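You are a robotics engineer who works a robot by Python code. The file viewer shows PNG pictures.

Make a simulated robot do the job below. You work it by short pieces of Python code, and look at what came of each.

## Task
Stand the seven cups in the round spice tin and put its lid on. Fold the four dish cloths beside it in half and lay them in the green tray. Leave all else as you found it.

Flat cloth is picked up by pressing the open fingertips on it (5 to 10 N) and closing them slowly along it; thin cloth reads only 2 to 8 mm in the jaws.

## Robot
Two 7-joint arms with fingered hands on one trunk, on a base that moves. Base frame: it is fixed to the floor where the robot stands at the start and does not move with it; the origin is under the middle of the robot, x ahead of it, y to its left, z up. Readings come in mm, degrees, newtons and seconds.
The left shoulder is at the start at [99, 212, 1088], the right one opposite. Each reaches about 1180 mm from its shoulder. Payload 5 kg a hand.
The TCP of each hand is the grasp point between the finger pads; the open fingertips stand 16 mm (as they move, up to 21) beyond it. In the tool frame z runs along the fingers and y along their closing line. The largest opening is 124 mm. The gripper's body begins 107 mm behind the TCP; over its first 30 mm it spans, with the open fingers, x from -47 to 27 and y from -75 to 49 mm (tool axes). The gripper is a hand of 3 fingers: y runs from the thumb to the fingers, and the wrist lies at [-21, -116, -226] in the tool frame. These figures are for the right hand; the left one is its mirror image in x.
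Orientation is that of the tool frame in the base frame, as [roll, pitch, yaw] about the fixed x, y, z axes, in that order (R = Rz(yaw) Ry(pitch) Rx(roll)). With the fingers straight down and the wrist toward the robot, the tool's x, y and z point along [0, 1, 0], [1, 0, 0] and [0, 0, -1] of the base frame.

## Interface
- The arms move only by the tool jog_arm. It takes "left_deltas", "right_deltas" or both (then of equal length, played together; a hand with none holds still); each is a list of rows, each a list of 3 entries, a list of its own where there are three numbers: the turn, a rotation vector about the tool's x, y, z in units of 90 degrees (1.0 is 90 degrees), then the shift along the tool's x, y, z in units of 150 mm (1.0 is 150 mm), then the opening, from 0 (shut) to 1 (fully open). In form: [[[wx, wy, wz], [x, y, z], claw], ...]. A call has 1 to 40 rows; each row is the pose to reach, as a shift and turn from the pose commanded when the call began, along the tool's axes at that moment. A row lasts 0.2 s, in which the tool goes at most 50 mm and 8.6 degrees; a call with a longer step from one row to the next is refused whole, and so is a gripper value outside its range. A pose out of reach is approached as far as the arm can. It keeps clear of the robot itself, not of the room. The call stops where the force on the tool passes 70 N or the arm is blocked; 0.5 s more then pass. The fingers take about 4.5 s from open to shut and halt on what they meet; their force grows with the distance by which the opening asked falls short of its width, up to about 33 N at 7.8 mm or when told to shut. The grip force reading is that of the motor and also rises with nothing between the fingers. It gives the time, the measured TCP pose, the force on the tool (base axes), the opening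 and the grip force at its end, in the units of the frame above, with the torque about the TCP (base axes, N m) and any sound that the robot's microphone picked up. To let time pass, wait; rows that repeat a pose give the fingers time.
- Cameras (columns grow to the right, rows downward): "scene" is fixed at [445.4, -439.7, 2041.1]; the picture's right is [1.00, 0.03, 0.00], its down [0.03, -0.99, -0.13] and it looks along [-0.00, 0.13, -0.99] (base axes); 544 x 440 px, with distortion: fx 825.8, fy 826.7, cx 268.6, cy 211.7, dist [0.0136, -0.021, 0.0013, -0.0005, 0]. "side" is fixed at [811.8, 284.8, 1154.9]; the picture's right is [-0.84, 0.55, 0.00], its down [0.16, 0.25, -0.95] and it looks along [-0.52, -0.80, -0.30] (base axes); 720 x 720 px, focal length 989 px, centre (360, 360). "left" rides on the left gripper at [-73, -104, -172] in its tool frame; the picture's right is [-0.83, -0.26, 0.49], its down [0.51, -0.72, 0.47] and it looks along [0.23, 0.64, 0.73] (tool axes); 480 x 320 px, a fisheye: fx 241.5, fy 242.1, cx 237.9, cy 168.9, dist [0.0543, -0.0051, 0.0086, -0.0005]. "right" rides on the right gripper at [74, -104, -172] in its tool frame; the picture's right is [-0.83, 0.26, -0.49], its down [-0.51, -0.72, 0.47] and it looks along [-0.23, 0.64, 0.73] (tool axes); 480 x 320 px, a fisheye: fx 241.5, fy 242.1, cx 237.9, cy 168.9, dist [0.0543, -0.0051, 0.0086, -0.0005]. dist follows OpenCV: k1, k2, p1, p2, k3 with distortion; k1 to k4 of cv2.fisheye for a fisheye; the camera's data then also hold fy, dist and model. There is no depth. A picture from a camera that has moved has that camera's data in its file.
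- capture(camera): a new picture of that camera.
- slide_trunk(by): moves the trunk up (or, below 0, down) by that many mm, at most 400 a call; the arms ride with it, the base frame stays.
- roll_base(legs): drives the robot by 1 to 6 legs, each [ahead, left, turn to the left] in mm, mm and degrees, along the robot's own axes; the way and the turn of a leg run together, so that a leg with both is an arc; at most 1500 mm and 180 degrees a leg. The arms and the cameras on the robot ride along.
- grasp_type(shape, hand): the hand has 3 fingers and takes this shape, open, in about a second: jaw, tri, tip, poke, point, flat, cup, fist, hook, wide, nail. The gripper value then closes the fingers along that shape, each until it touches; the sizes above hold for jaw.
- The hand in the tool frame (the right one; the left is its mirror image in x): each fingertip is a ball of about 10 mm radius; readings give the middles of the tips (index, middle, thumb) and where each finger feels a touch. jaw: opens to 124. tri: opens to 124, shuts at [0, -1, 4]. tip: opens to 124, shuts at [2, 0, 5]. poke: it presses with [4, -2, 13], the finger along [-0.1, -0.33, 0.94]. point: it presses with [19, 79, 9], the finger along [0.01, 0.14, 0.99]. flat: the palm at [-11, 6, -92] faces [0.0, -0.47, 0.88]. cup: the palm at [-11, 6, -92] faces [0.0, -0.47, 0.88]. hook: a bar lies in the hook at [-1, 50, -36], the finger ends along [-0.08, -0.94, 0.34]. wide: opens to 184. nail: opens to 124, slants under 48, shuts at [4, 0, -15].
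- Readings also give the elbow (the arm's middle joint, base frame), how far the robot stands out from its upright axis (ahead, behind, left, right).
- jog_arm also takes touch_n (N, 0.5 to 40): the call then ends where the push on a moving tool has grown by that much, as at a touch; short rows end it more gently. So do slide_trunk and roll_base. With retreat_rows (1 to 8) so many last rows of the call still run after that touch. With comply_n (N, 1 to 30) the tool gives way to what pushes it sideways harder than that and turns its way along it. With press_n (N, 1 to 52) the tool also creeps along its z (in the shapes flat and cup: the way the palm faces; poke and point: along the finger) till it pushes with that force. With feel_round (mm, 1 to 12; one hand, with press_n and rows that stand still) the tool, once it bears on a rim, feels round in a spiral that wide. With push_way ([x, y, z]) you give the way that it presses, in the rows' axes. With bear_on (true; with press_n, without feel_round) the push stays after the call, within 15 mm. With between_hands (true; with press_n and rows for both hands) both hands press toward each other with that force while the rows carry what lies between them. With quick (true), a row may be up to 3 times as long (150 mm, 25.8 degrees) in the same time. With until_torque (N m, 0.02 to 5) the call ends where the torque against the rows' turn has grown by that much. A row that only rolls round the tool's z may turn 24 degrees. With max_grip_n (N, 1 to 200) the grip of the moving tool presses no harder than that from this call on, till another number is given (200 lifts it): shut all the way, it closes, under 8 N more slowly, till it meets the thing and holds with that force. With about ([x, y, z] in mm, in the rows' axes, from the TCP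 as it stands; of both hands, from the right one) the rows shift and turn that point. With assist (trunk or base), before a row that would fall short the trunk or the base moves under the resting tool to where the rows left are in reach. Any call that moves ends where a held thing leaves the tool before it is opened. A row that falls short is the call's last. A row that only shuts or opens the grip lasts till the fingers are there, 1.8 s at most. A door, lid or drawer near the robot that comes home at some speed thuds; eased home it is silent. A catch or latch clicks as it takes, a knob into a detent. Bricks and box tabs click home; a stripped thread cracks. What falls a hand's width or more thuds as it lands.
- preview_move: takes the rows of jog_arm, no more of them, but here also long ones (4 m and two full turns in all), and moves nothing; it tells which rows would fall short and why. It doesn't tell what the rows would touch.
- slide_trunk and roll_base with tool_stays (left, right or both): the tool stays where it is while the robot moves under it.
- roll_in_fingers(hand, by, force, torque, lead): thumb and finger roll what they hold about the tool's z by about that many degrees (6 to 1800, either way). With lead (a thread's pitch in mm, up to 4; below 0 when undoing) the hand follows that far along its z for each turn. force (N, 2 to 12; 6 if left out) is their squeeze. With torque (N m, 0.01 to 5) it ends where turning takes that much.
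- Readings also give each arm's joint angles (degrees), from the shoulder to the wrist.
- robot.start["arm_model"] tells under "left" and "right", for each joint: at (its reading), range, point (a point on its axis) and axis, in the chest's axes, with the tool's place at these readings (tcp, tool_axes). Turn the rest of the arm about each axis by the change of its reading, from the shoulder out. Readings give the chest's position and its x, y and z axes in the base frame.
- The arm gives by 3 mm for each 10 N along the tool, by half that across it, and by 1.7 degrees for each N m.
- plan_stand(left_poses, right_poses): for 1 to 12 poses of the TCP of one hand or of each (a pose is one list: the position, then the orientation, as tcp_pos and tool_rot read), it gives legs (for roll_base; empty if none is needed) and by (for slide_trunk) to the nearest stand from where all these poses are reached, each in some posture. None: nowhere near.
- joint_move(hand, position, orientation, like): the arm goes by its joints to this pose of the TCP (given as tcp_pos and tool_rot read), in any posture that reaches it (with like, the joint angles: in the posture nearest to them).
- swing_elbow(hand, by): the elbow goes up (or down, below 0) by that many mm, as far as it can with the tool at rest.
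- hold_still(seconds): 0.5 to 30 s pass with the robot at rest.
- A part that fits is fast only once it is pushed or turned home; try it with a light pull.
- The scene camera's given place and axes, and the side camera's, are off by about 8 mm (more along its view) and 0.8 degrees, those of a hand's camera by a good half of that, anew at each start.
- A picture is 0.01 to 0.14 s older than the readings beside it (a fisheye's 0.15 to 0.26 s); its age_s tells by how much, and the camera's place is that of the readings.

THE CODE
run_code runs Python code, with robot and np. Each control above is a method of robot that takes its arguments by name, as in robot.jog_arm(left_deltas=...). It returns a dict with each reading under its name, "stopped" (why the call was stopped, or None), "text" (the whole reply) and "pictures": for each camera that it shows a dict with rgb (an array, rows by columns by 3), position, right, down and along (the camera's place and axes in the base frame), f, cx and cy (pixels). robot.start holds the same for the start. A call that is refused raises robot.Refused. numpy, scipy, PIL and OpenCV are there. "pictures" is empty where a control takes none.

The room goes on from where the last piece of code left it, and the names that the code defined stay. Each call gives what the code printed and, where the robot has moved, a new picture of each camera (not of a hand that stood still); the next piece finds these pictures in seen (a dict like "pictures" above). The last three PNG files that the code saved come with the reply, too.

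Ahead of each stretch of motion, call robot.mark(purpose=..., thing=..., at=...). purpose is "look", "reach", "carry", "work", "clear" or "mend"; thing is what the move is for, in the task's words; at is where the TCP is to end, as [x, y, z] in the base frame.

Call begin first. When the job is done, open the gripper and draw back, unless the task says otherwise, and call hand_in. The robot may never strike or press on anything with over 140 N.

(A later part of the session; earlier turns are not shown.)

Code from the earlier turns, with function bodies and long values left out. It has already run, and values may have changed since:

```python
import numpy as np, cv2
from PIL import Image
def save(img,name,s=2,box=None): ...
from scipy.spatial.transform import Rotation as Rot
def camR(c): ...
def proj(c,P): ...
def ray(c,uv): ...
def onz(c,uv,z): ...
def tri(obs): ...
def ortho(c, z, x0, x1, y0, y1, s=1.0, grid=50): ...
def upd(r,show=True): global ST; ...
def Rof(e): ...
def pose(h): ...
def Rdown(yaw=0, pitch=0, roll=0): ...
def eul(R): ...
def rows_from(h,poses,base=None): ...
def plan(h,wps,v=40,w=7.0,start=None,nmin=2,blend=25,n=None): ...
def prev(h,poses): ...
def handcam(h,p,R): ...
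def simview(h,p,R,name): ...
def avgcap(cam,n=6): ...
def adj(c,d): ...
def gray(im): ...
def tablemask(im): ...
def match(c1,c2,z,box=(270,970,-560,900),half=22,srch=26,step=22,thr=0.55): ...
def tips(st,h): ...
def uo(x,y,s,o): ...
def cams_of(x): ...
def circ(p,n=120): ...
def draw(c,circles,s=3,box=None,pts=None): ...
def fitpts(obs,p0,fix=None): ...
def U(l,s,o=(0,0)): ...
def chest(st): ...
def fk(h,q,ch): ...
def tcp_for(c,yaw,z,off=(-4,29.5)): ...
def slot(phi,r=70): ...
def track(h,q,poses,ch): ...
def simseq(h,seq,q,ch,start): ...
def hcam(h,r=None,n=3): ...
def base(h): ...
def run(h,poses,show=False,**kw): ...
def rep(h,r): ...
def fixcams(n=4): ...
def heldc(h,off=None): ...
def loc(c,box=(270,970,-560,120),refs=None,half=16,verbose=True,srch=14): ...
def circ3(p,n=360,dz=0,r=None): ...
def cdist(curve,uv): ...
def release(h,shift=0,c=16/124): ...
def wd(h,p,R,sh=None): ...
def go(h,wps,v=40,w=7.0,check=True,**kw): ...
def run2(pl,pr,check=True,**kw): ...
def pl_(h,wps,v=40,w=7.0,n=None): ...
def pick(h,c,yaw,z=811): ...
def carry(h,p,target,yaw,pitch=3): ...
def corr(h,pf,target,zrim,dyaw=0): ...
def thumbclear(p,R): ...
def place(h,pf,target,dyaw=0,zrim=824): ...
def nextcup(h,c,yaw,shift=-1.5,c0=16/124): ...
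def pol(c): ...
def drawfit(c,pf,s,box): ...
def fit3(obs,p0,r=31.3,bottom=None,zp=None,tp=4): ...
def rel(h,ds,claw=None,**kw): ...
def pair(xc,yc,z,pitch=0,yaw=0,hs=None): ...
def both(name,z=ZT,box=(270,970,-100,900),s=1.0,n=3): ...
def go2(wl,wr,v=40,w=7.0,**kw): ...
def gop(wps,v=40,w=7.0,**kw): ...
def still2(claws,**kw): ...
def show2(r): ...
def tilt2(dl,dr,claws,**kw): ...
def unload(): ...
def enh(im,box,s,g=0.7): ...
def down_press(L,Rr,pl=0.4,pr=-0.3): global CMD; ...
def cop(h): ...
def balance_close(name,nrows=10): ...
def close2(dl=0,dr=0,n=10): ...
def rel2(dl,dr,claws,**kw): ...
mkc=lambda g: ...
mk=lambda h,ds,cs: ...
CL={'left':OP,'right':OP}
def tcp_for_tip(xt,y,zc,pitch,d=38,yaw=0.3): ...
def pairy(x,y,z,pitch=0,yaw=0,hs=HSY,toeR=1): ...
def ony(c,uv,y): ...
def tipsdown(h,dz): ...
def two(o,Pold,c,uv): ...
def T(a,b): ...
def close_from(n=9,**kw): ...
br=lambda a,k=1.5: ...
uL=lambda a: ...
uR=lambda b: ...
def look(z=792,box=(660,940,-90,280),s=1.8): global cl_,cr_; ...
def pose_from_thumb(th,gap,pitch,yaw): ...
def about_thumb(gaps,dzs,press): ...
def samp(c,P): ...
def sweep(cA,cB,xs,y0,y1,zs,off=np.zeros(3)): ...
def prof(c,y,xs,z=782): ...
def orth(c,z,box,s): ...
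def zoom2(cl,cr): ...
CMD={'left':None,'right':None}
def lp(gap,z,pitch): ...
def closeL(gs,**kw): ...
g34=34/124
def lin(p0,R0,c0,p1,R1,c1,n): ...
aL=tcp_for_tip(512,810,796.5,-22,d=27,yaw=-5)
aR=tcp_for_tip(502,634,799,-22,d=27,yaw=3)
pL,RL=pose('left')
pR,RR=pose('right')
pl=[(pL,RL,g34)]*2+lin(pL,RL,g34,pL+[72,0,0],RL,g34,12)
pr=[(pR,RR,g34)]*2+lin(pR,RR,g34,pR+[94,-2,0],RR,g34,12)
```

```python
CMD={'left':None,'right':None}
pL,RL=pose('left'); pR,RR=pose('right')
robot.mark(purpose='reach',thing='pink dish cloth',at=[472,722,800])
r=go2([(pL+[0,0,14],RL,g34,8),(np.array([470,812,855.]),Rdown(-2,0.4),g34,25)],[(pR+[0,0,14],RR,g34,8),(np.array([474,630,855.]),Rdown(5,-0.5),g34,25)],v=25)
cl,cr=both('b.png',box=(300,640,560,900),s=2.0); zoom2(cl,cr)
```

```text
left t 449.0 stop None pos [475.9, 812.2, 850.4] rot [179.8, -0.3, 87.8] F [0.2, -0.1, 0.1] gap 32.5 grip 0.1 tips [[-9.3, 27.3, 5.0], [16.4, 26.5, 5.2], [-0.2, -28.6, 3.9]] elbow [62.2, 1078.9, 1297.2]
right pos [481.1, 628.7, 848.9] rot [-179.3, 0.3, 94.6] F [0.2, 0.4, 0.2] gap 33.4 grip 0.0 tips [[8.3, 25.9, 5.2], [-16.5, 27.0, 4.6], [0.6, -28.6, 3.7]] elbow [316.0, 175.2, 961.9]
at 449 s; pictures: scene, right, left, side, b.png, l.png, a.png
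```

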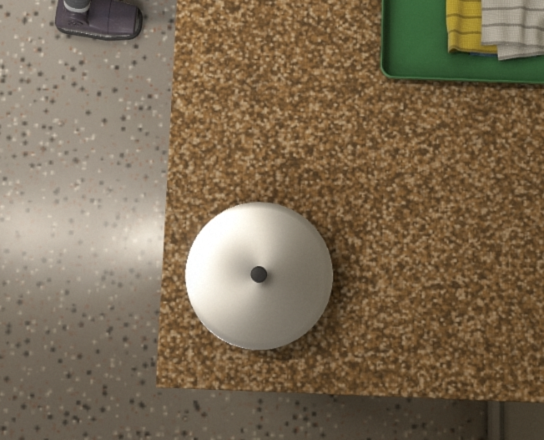

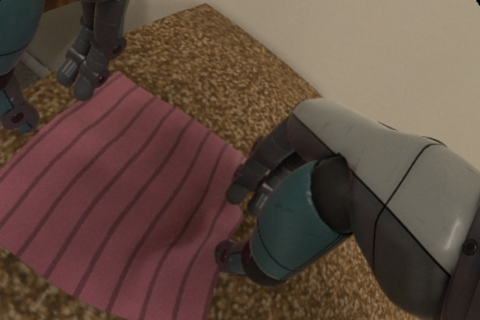

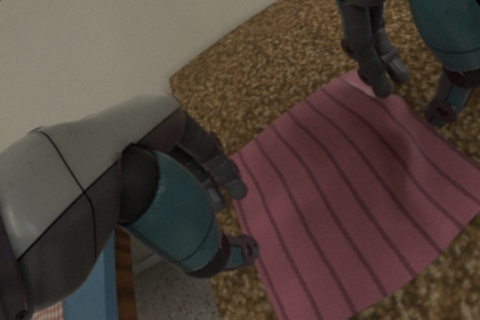

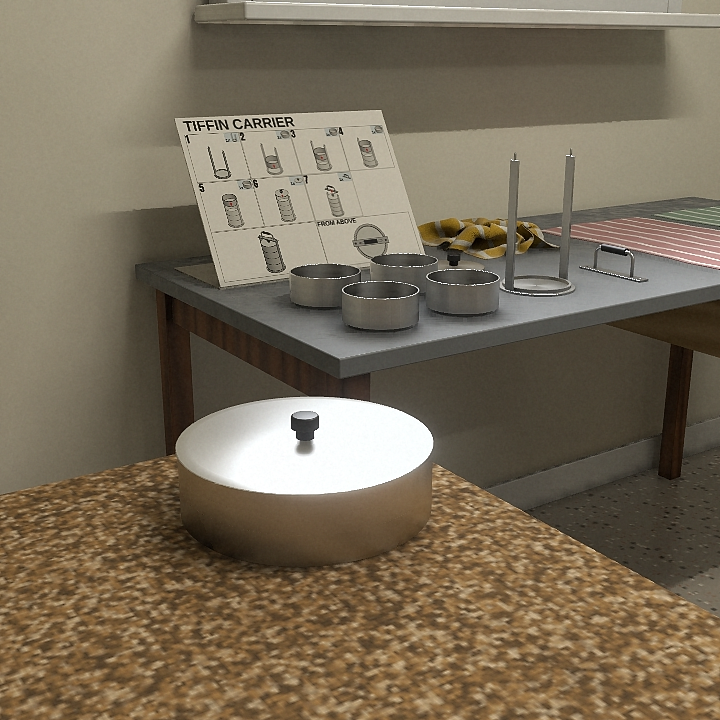

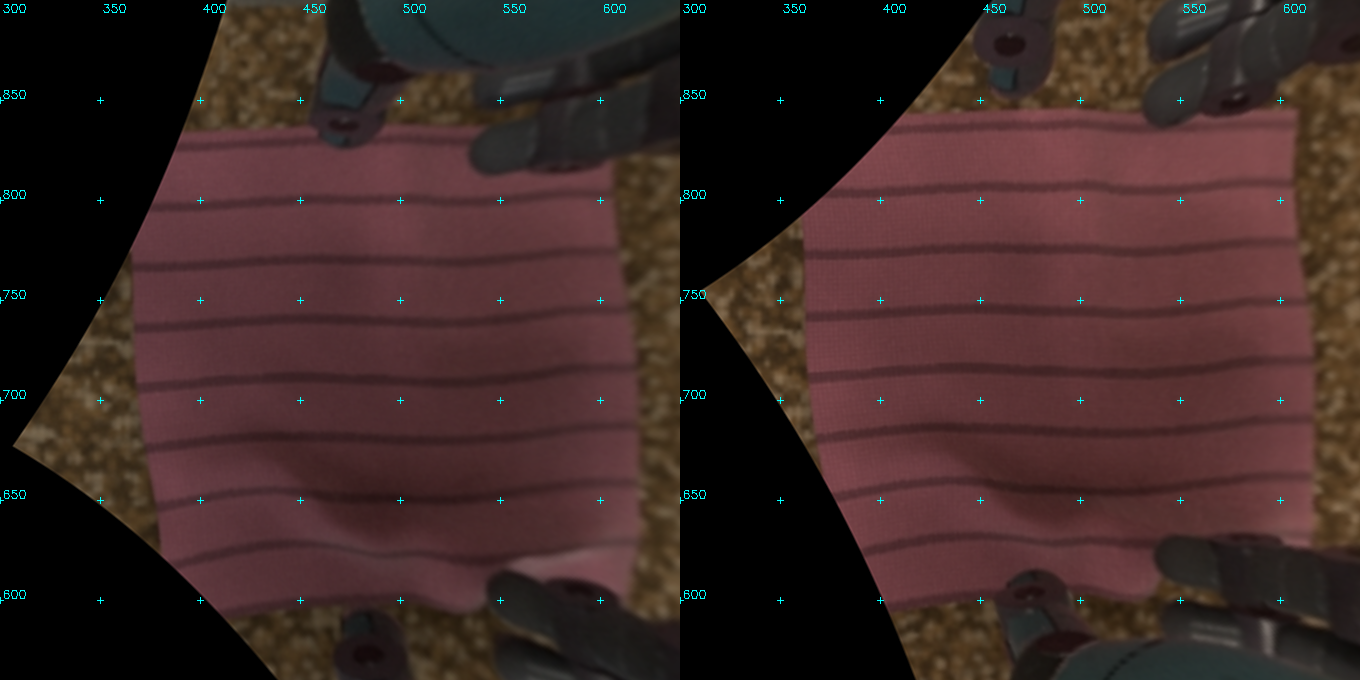

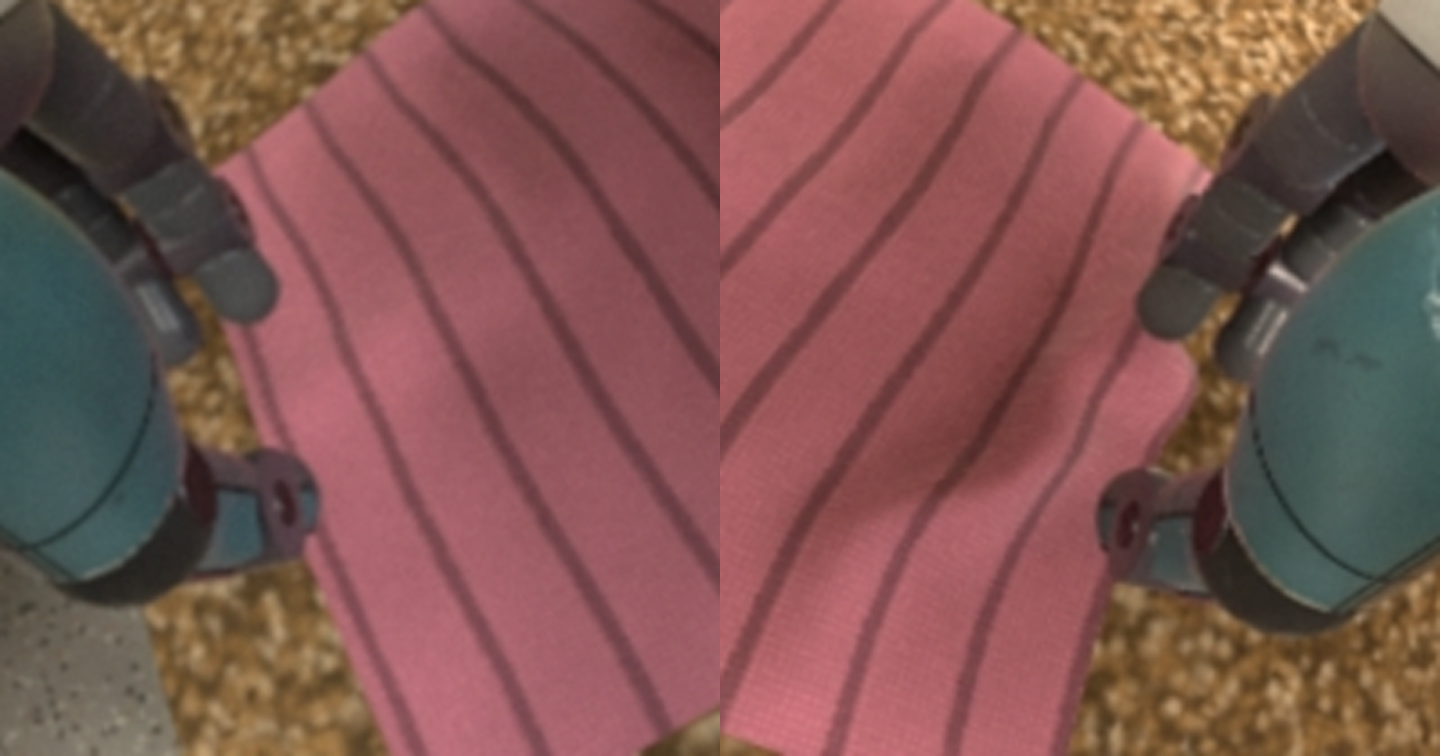

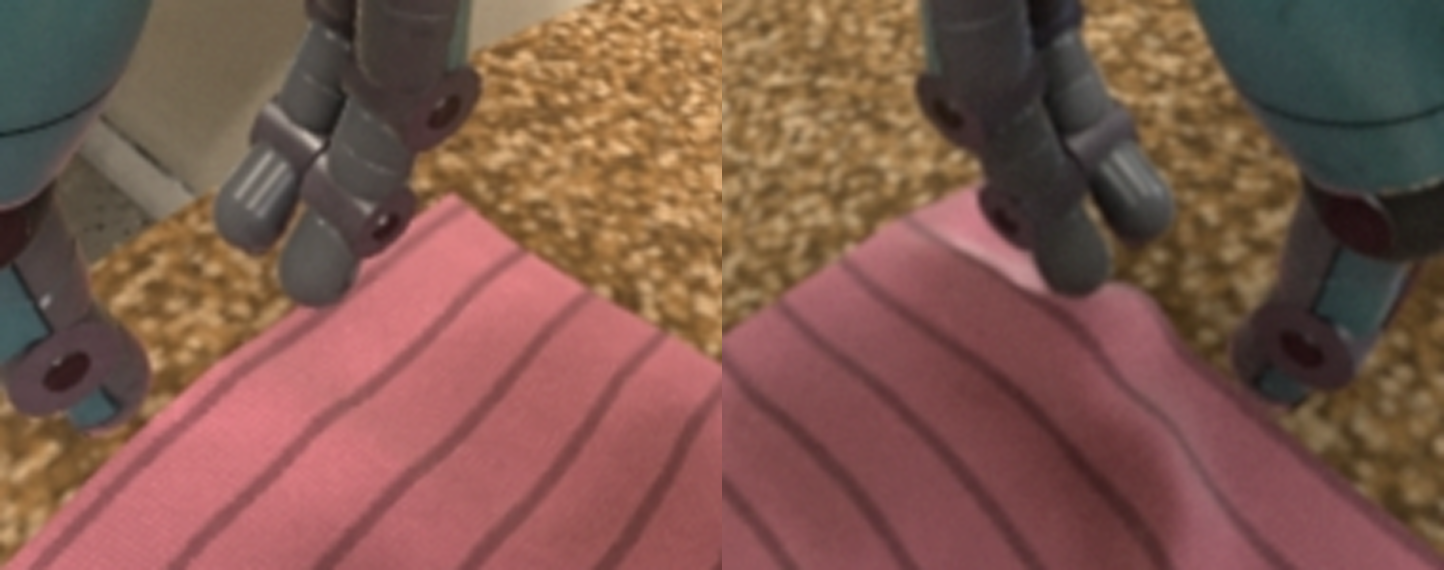

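```python
CMD={'left':None,'right':None}
Lp=np.array([485.5,812]); Rp=np.array([493.5,634])
r=go2([(np.r_[Lp,803],Rdown(-3,0.7),g34)],[(np.r_[Rp,805],Rdown(8,-0.4),g34)],v=14)
r=still2([g34]*5,press_n=8)
print(cop('left'),cop('right'))
cl,cr=both('b.png',box=(300,640,560,900),s=2.0); zoom2(cl,cr)
```

```text
left t 450.5 stop None pos [485.1, 811.8, 802.7] rot [179.5, 0.2, 87.3] F [-0.1, 0.0, 0.2] gap 32.5 grip 0.0 tips [[-9.3, 27.3, 5.0], [16.4, 26.5, 5.2], [-0.2, -28.6, 3.9]] elbow [86.1, 1072.8, 1276.2]
right pos [493.1, 634.2, 804.4] rot [-179.2, 0.3, 98.1] F [-0.2, 0.2, 0.5] gap 33.4 grip 0.1 tips [[8.3, 25.9, 5.2], [-16.5, 27.0, 4.6], [0.6, -28.6, 3.7]] elbow [308.0, 169.1, 954.9]
t 452.0 stop None
  left tcp_pos [485.0, 811.4, 797.6] tool_rot [179.6, 0.1, 87.3] contact_force [1.2, 0.9, 7.5] torque [0.07, 0.01, 0.0] finger_gap 34.6 grasp_force 0.1 fingertips [[-7.4, 26.1, 3.9], [14.9, 27.7, 5.4], [-0.2, -28.6, 3.9]] touch [None, None, [-3.4, -31.3, 16.1]]
  right tcp_pos [492.8, 634.4, 800.1] tool_rot [-179.9, -0.1, 98.0] contact_force [1.0, -0.2, 8.4] torque [-0.04, -0.07, -0.01] finger_gap 34.0 grasp_force 0.1 fingertips [[8.3, 25.9, 5.2], [-16.5, 27.0, 4.6], [-0.7, -28.4, 3.0]] touch [None, None, [4.2, -32.2, 15.5]]
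(np.float64(-4.353719642371063), np.float64(7.4934012418803535)) (np.float64(5.78474996745939), np.float64(8.402242745015236))
at 452 s; pictures: scene, right, left, side, b.png, l.png, a.png
```

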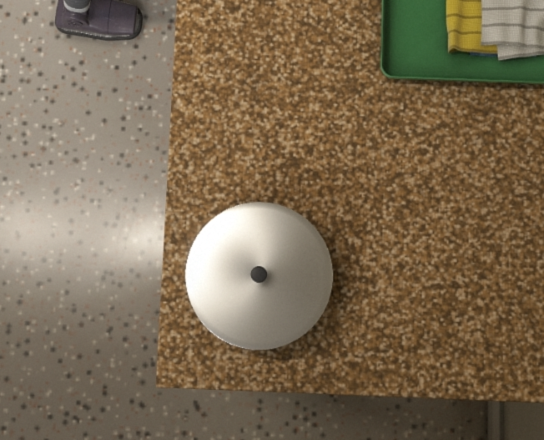

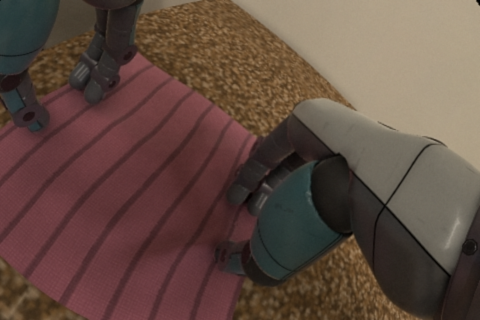

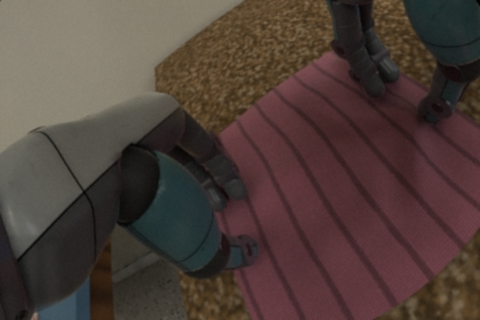

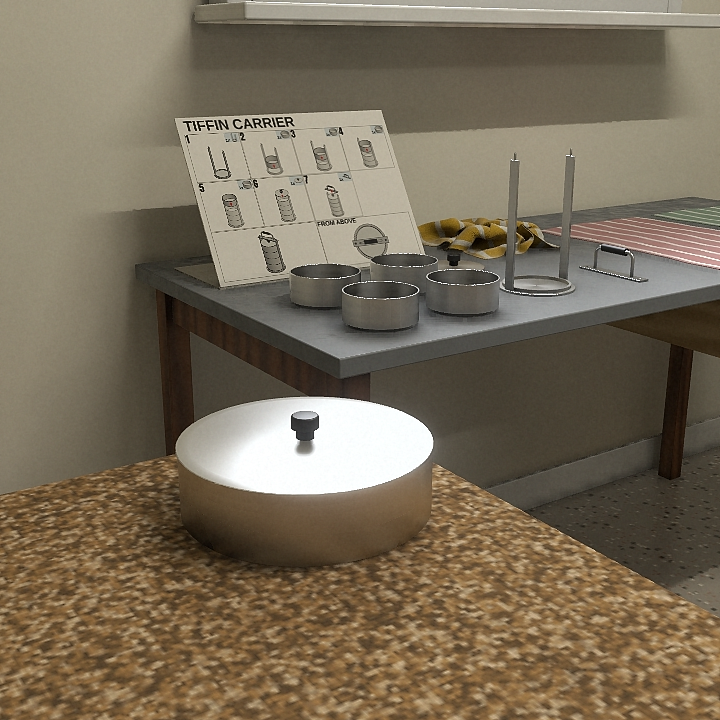

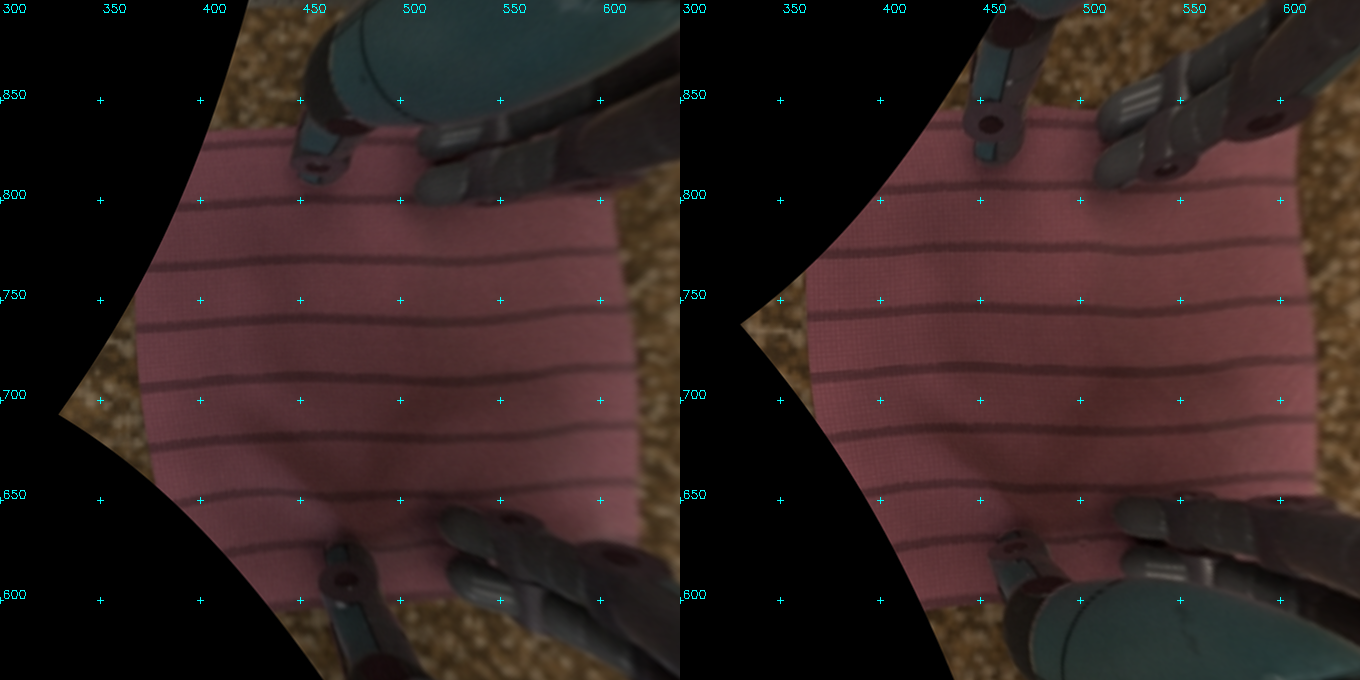

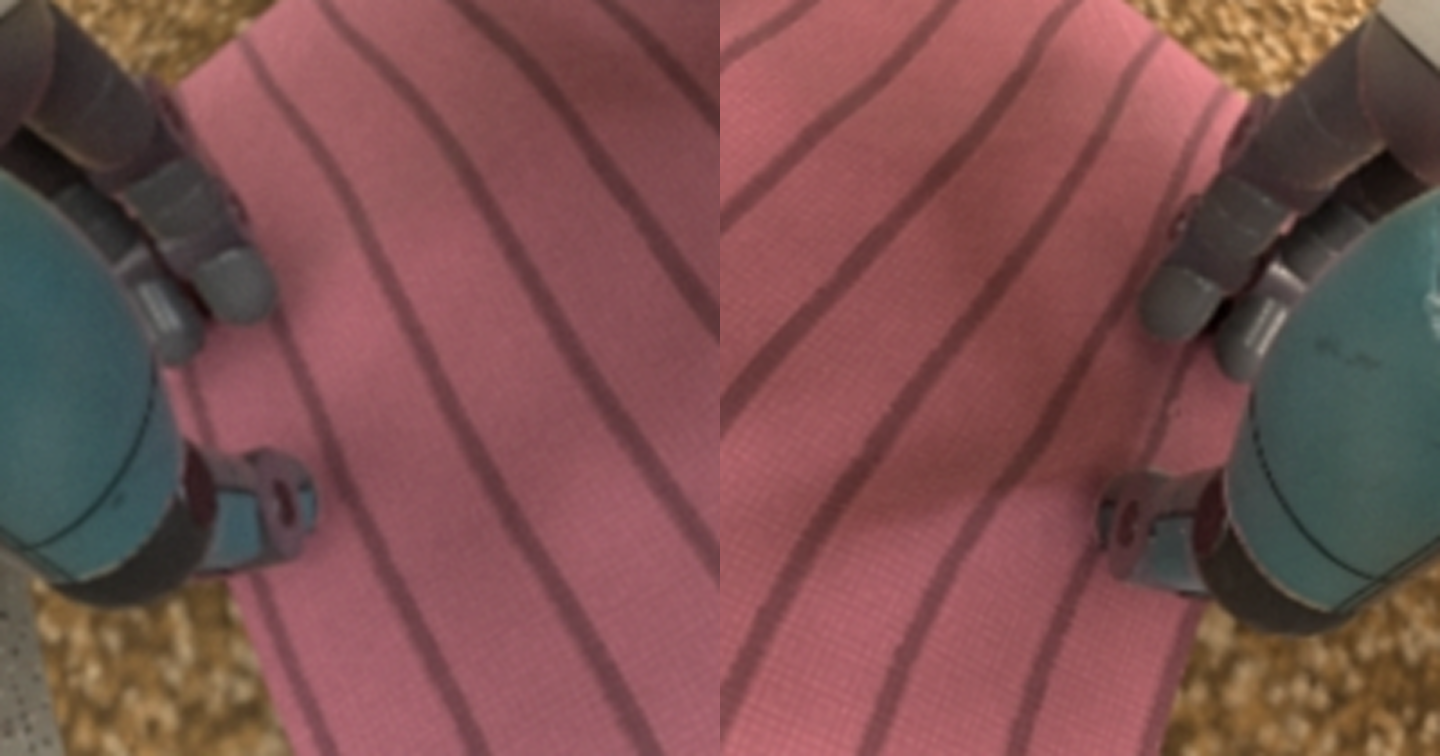

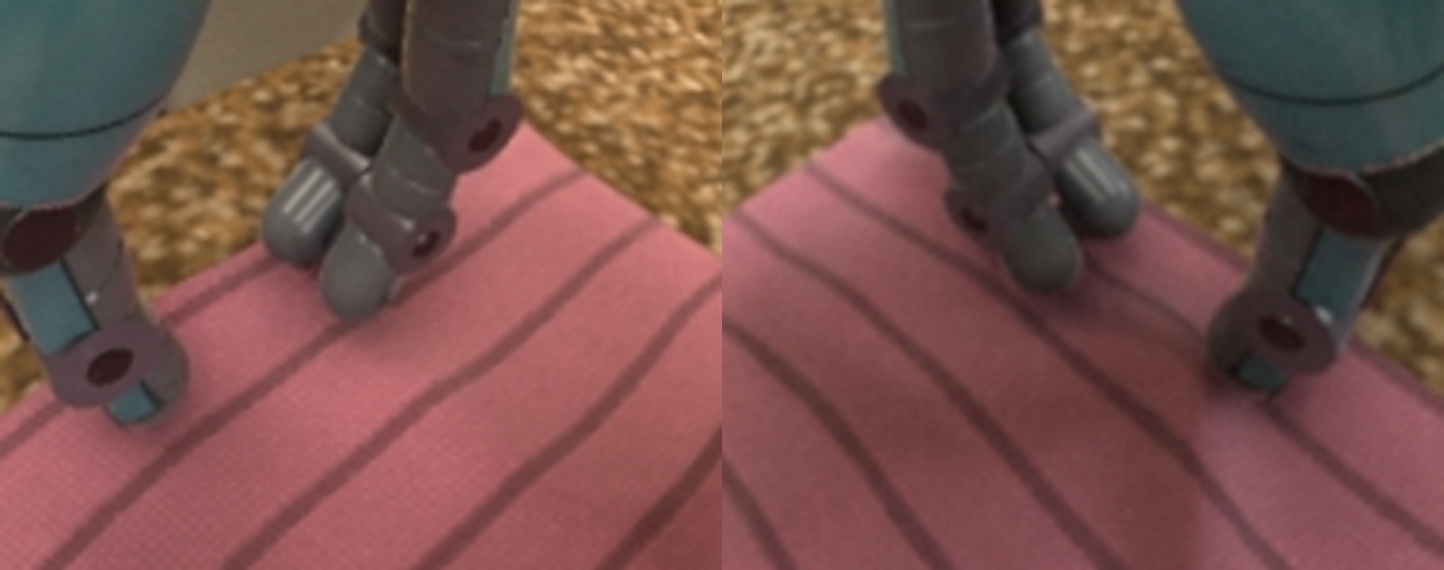

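```python
robot.mark(purpose='work',thing='pink dish cloth',at=[489,723,798])
rows=[[[0,0,0],[0,0,dz/150],0.0] for dz in [0.6,1.2,1.6,1.6,1.4,1.0,0.4]]
r=robot.jog_arm(left_deltas=rows,right_deltas=rows,max_grip_n=20); upd(r,False); CL['left']=0; CL['right']=0; CMD={'left':None,'right':None}; show2(r)
cl,cr=both('b.png',box=(300,640,560,900),s=2.0); zoom2(cl,cr)
```

```text
t 455.6 stop None
  left tcp_pos [483.3, 811.0, 796.8] tool_rot [179.7, 0.3, 87.3] contact_force [-4.7, -0.6, 7.3] torque [-0.01, 0.14, 0.01] finger_gap 0.0 grasp_force 19.5 fingertips [[-8.8, 0.3, 4.2], [14.9, -1.1, 1.8], [1.4, -9.7, 3.3]] touch None
  right tcp_pos [491.9, 635.3, 797.6] tool_rot [-179.6, 0.0, 98.1] contact_force [-1.2, 1.5, 3.3] torque [-0.03, -0.09, -0.07] finger_gap 0.0 grasp_force 20.0 fingertips [[6.8, -3.6, 2.5], [-15.9, 15.4, 2.7], [-7.0, 3.4, -0.7]] touch None
at 456 s; pictures: scene, right, left, side, b.png, l.png, a.png
```

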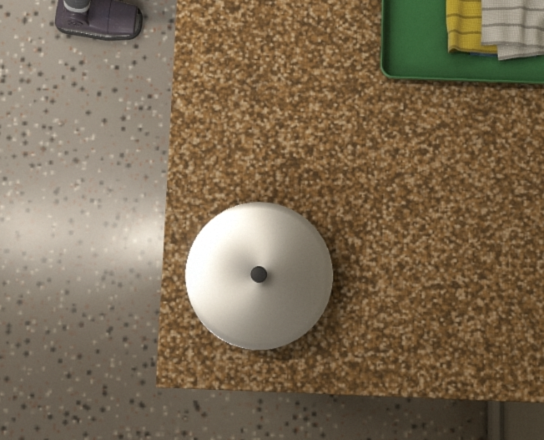

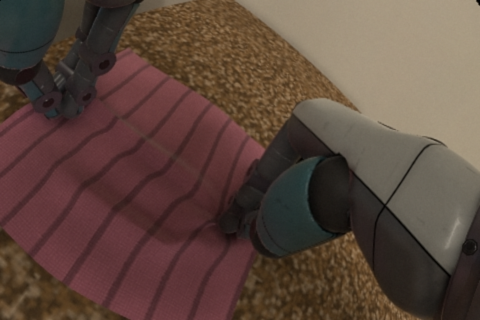

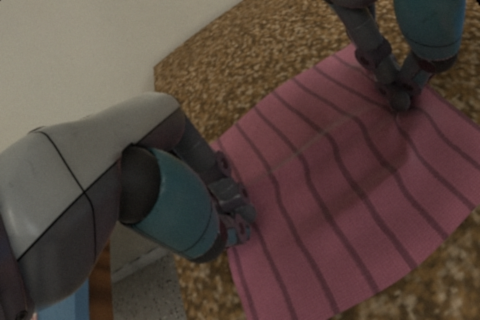

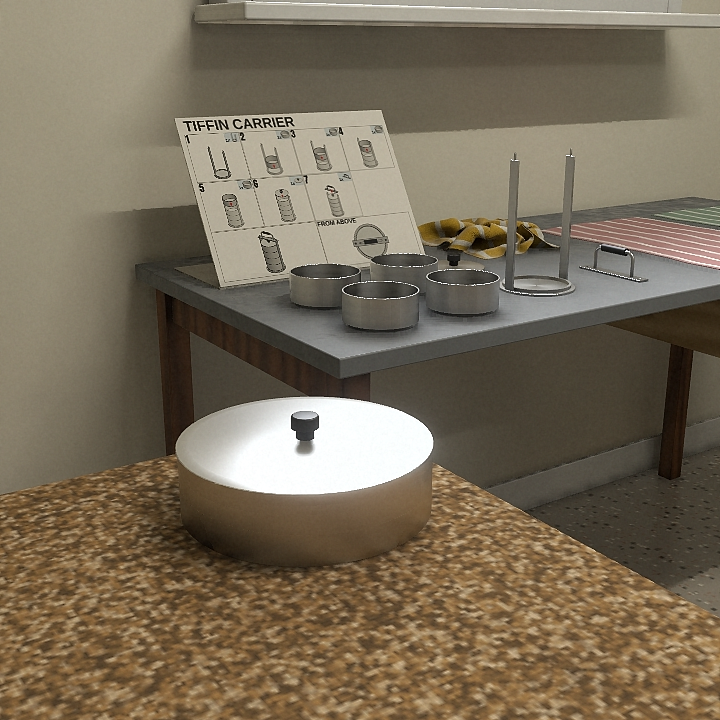

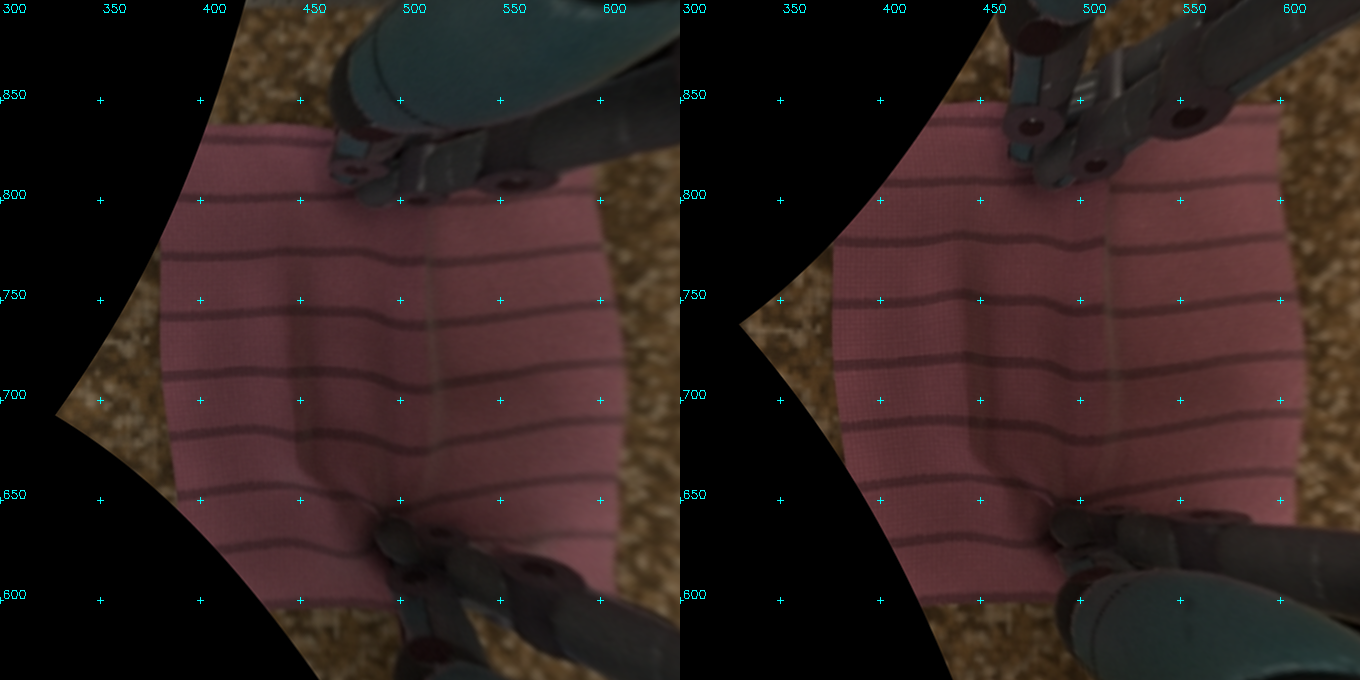

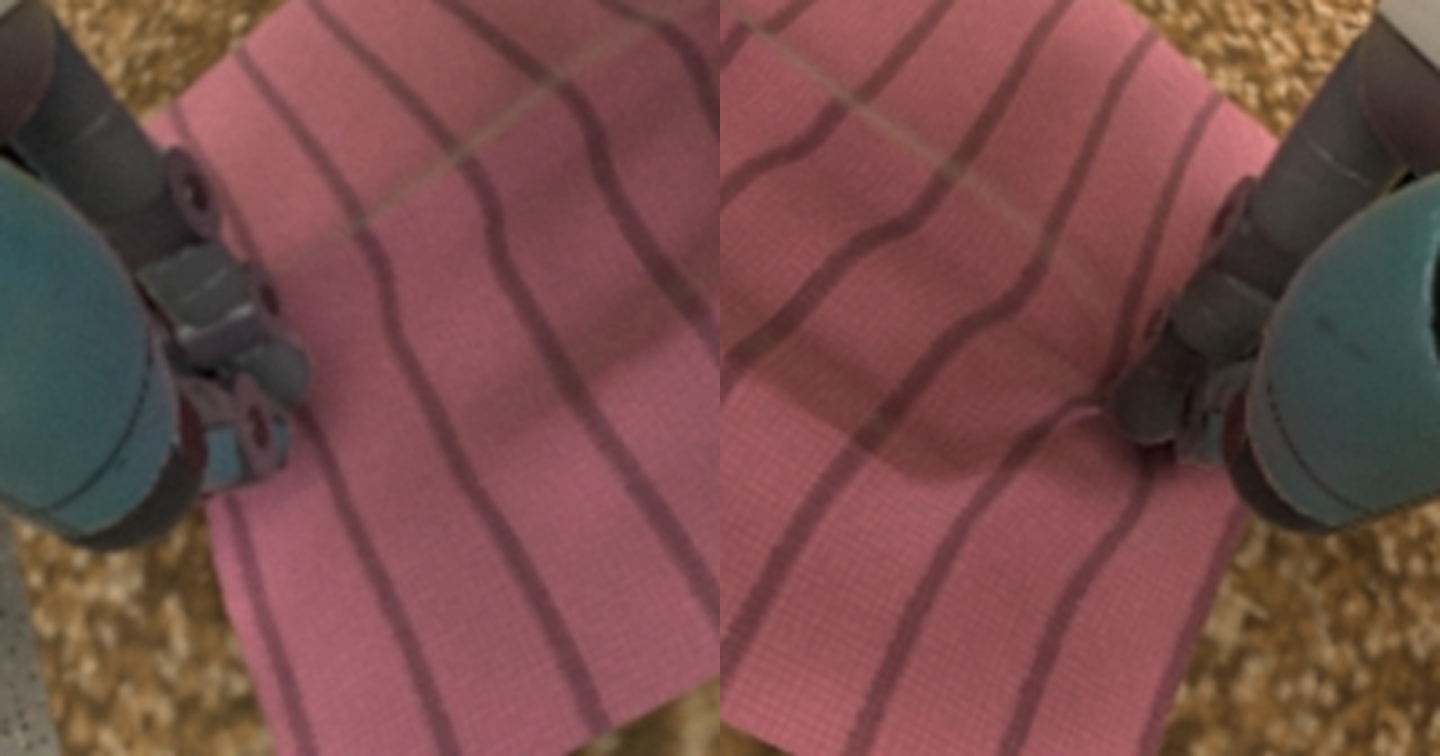

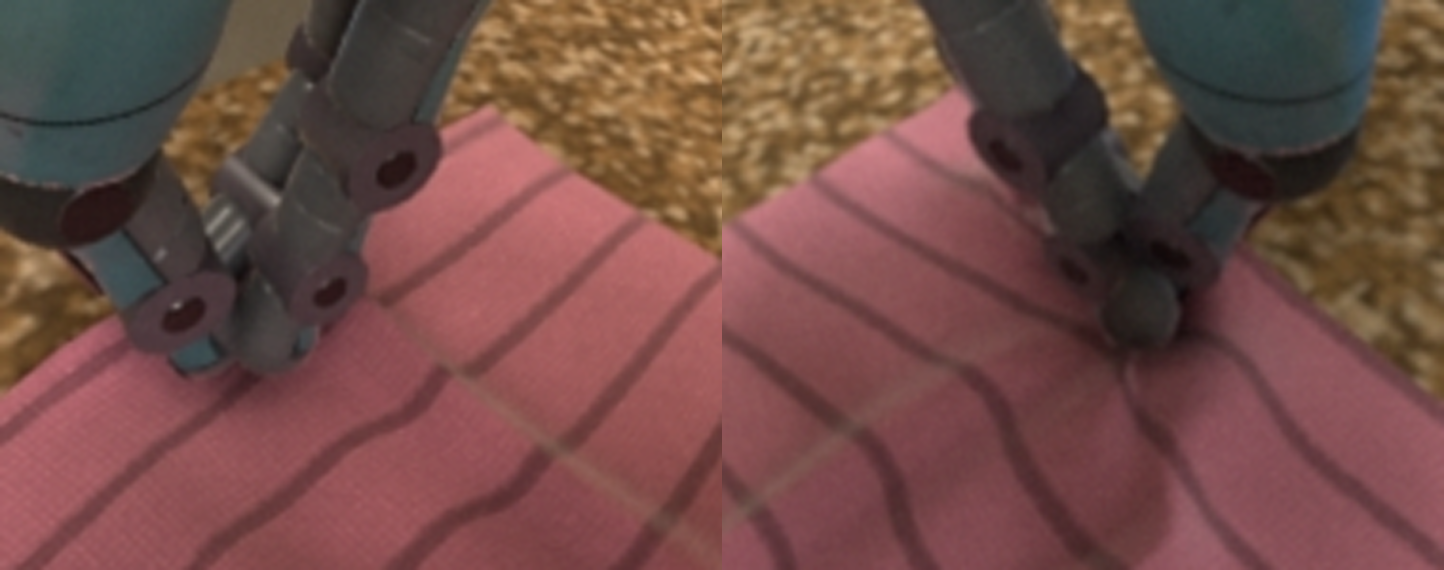

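```python
CMD={'left':None,'right':None}
robot.mark(purpose='mend',thing='pink dish cloth',at=[489,723,822])
pL,RL=pose('left'); pR,RR=pose('right')
zs=[3,7,11,15,18,21,23,25,26,27,27,27]
pl=[(pL+[0,0,z],RL,c/124) for z,c in zip(zs,[0,0,6,12,18,24,30,37,44,51,58,64])]
pr=[(pR+[0,0,z],RR,0) for z in zs]
r=run2(pl,pr)
cl,cr=both('b.png',box=(300,640,560,900),s=2.0); zoom2(cl,cr)
```

```text
left t 459.7 stop None pos [484.4, 811.8, 820.7] rot [179.5, 0.2, 87.3] F [0.0, 0.1, 0.1] gap 62.8 grip 0.1 tips [[-8.9, 40.6, 4.7], [15.4, 41.6, 5.1], [0.3, -42.9, 4.1]] elbow [78.1, 1075.0, 1283.1]
    left_mean force : [-0.04, 0.06, 0.05]
    right_mean force : [-0.23, 0.37, 0.13]
right pos [492.9, 634.1, 822.9] rot [-179.5, 0.1, 98.0] F [-0.2, 0.4, 0.2] gap 0.0 grip 2.6 tips [[10.2, 1.9, 4.9], [-14.6, 8.0, 4.7], [-2.7, -8.4, 2.9]] elbow [309.9, 169.9, 956.8]
at 460 s; pictures: scene, right, left, side, b.png, l.png, a.png
```

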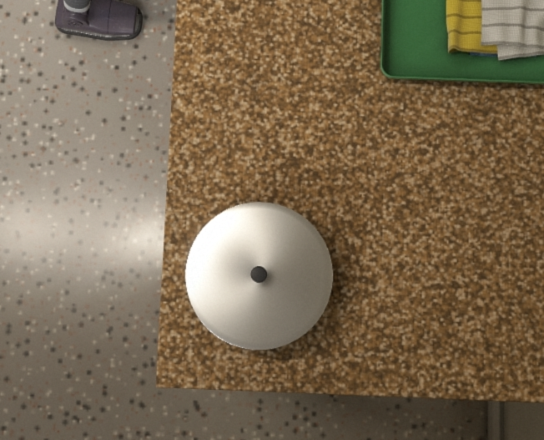

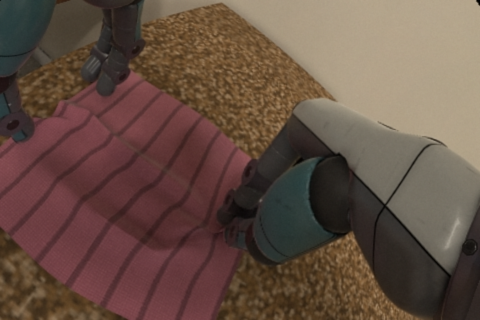

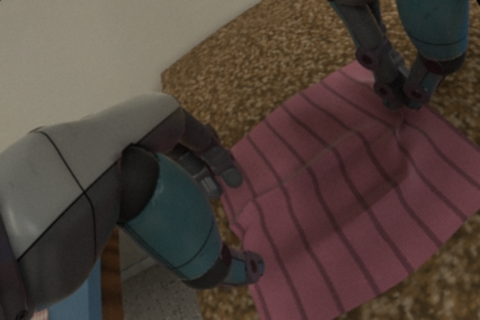

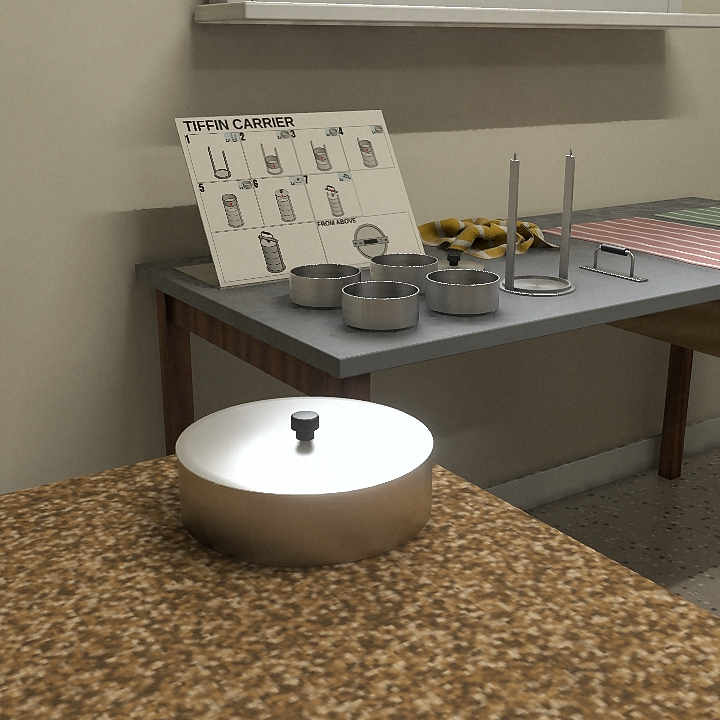

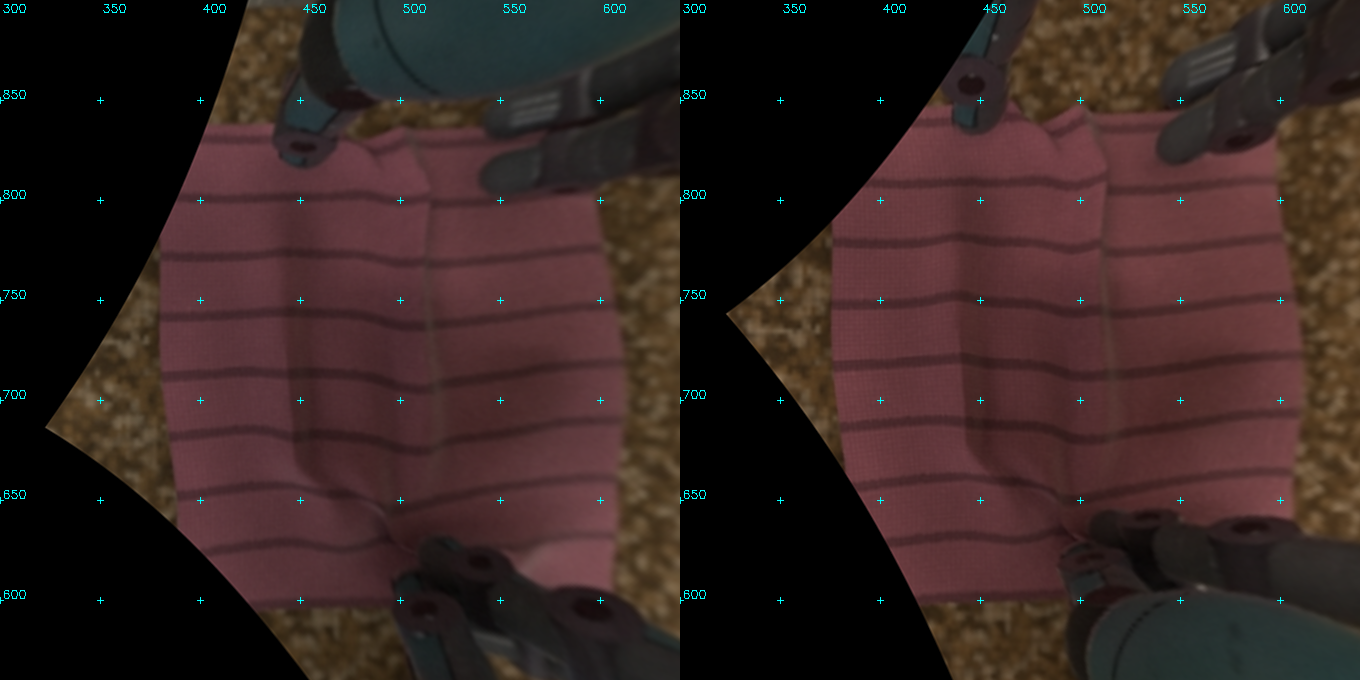

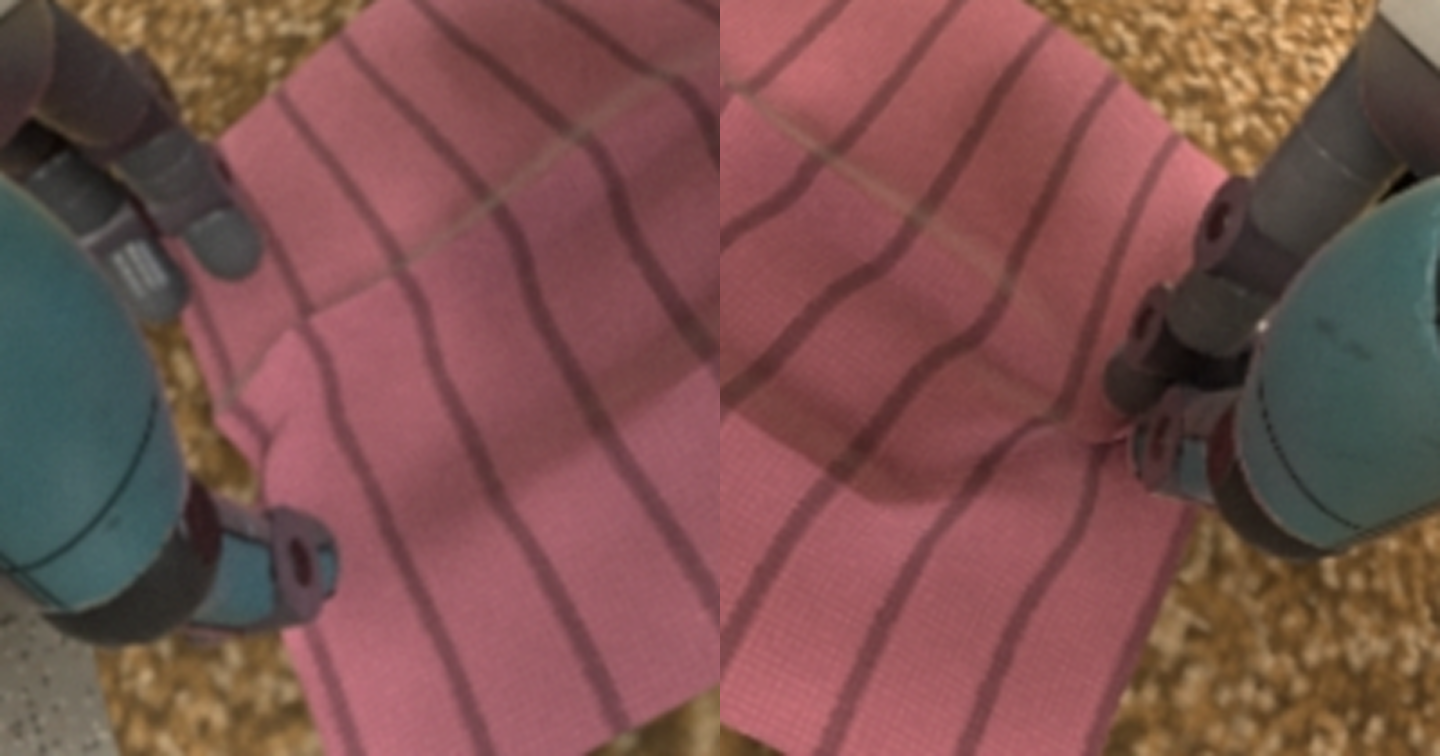

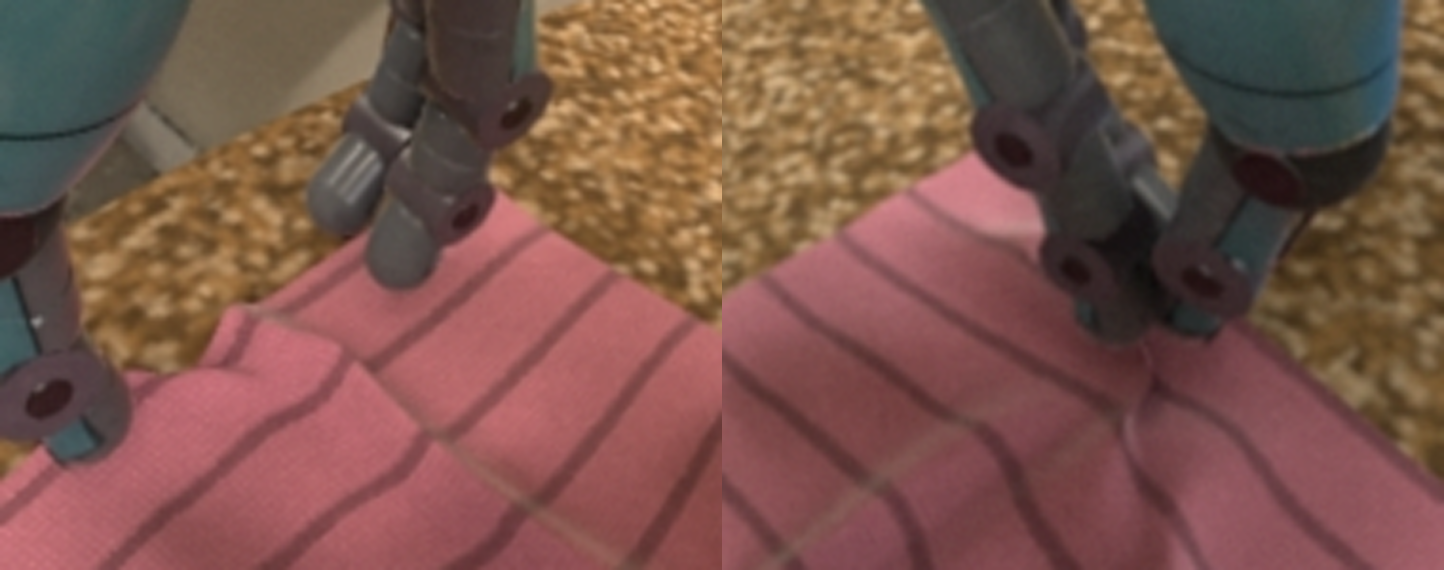

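```python
pR,RR=base('right')
r=run('right',[(pR+[0,0,0],RR,c/124) for c in [6,12,18,24,30,36,42,46]])
cl=hcam('left',n=6); cr=hcam('right',n=6); zoom2(cl,cr)
im=np.concatenate([br(ortho(cl,783,420,620,570,720,3.5,25),1.5),br(ortho(cr,783,420,620,570,720,3.5,25),1.5)],1); Image.fromarray(im).save('b.png')
```

```text
right t 464.3 stop None pos [492.9, 634.1, 822.8] rot [-179.5, 0.1, 98.0] F [-0.2, 0.4, 0.1] gap 44.5 grip 0.1 tips [[8.4, 32.9, 4.7], [-15.8, 32.8, 4.6], [0.7, -34.0, 3.7]] elbow [309.9, 169.9, 956.8]
    left_mean force : [-0.06, 0.07, 0.05]
    right_mean force : [-0.18, 0.38, 0.09]
at 464 s; pictures: scene, right, side, l.png, a.png, b.png
```

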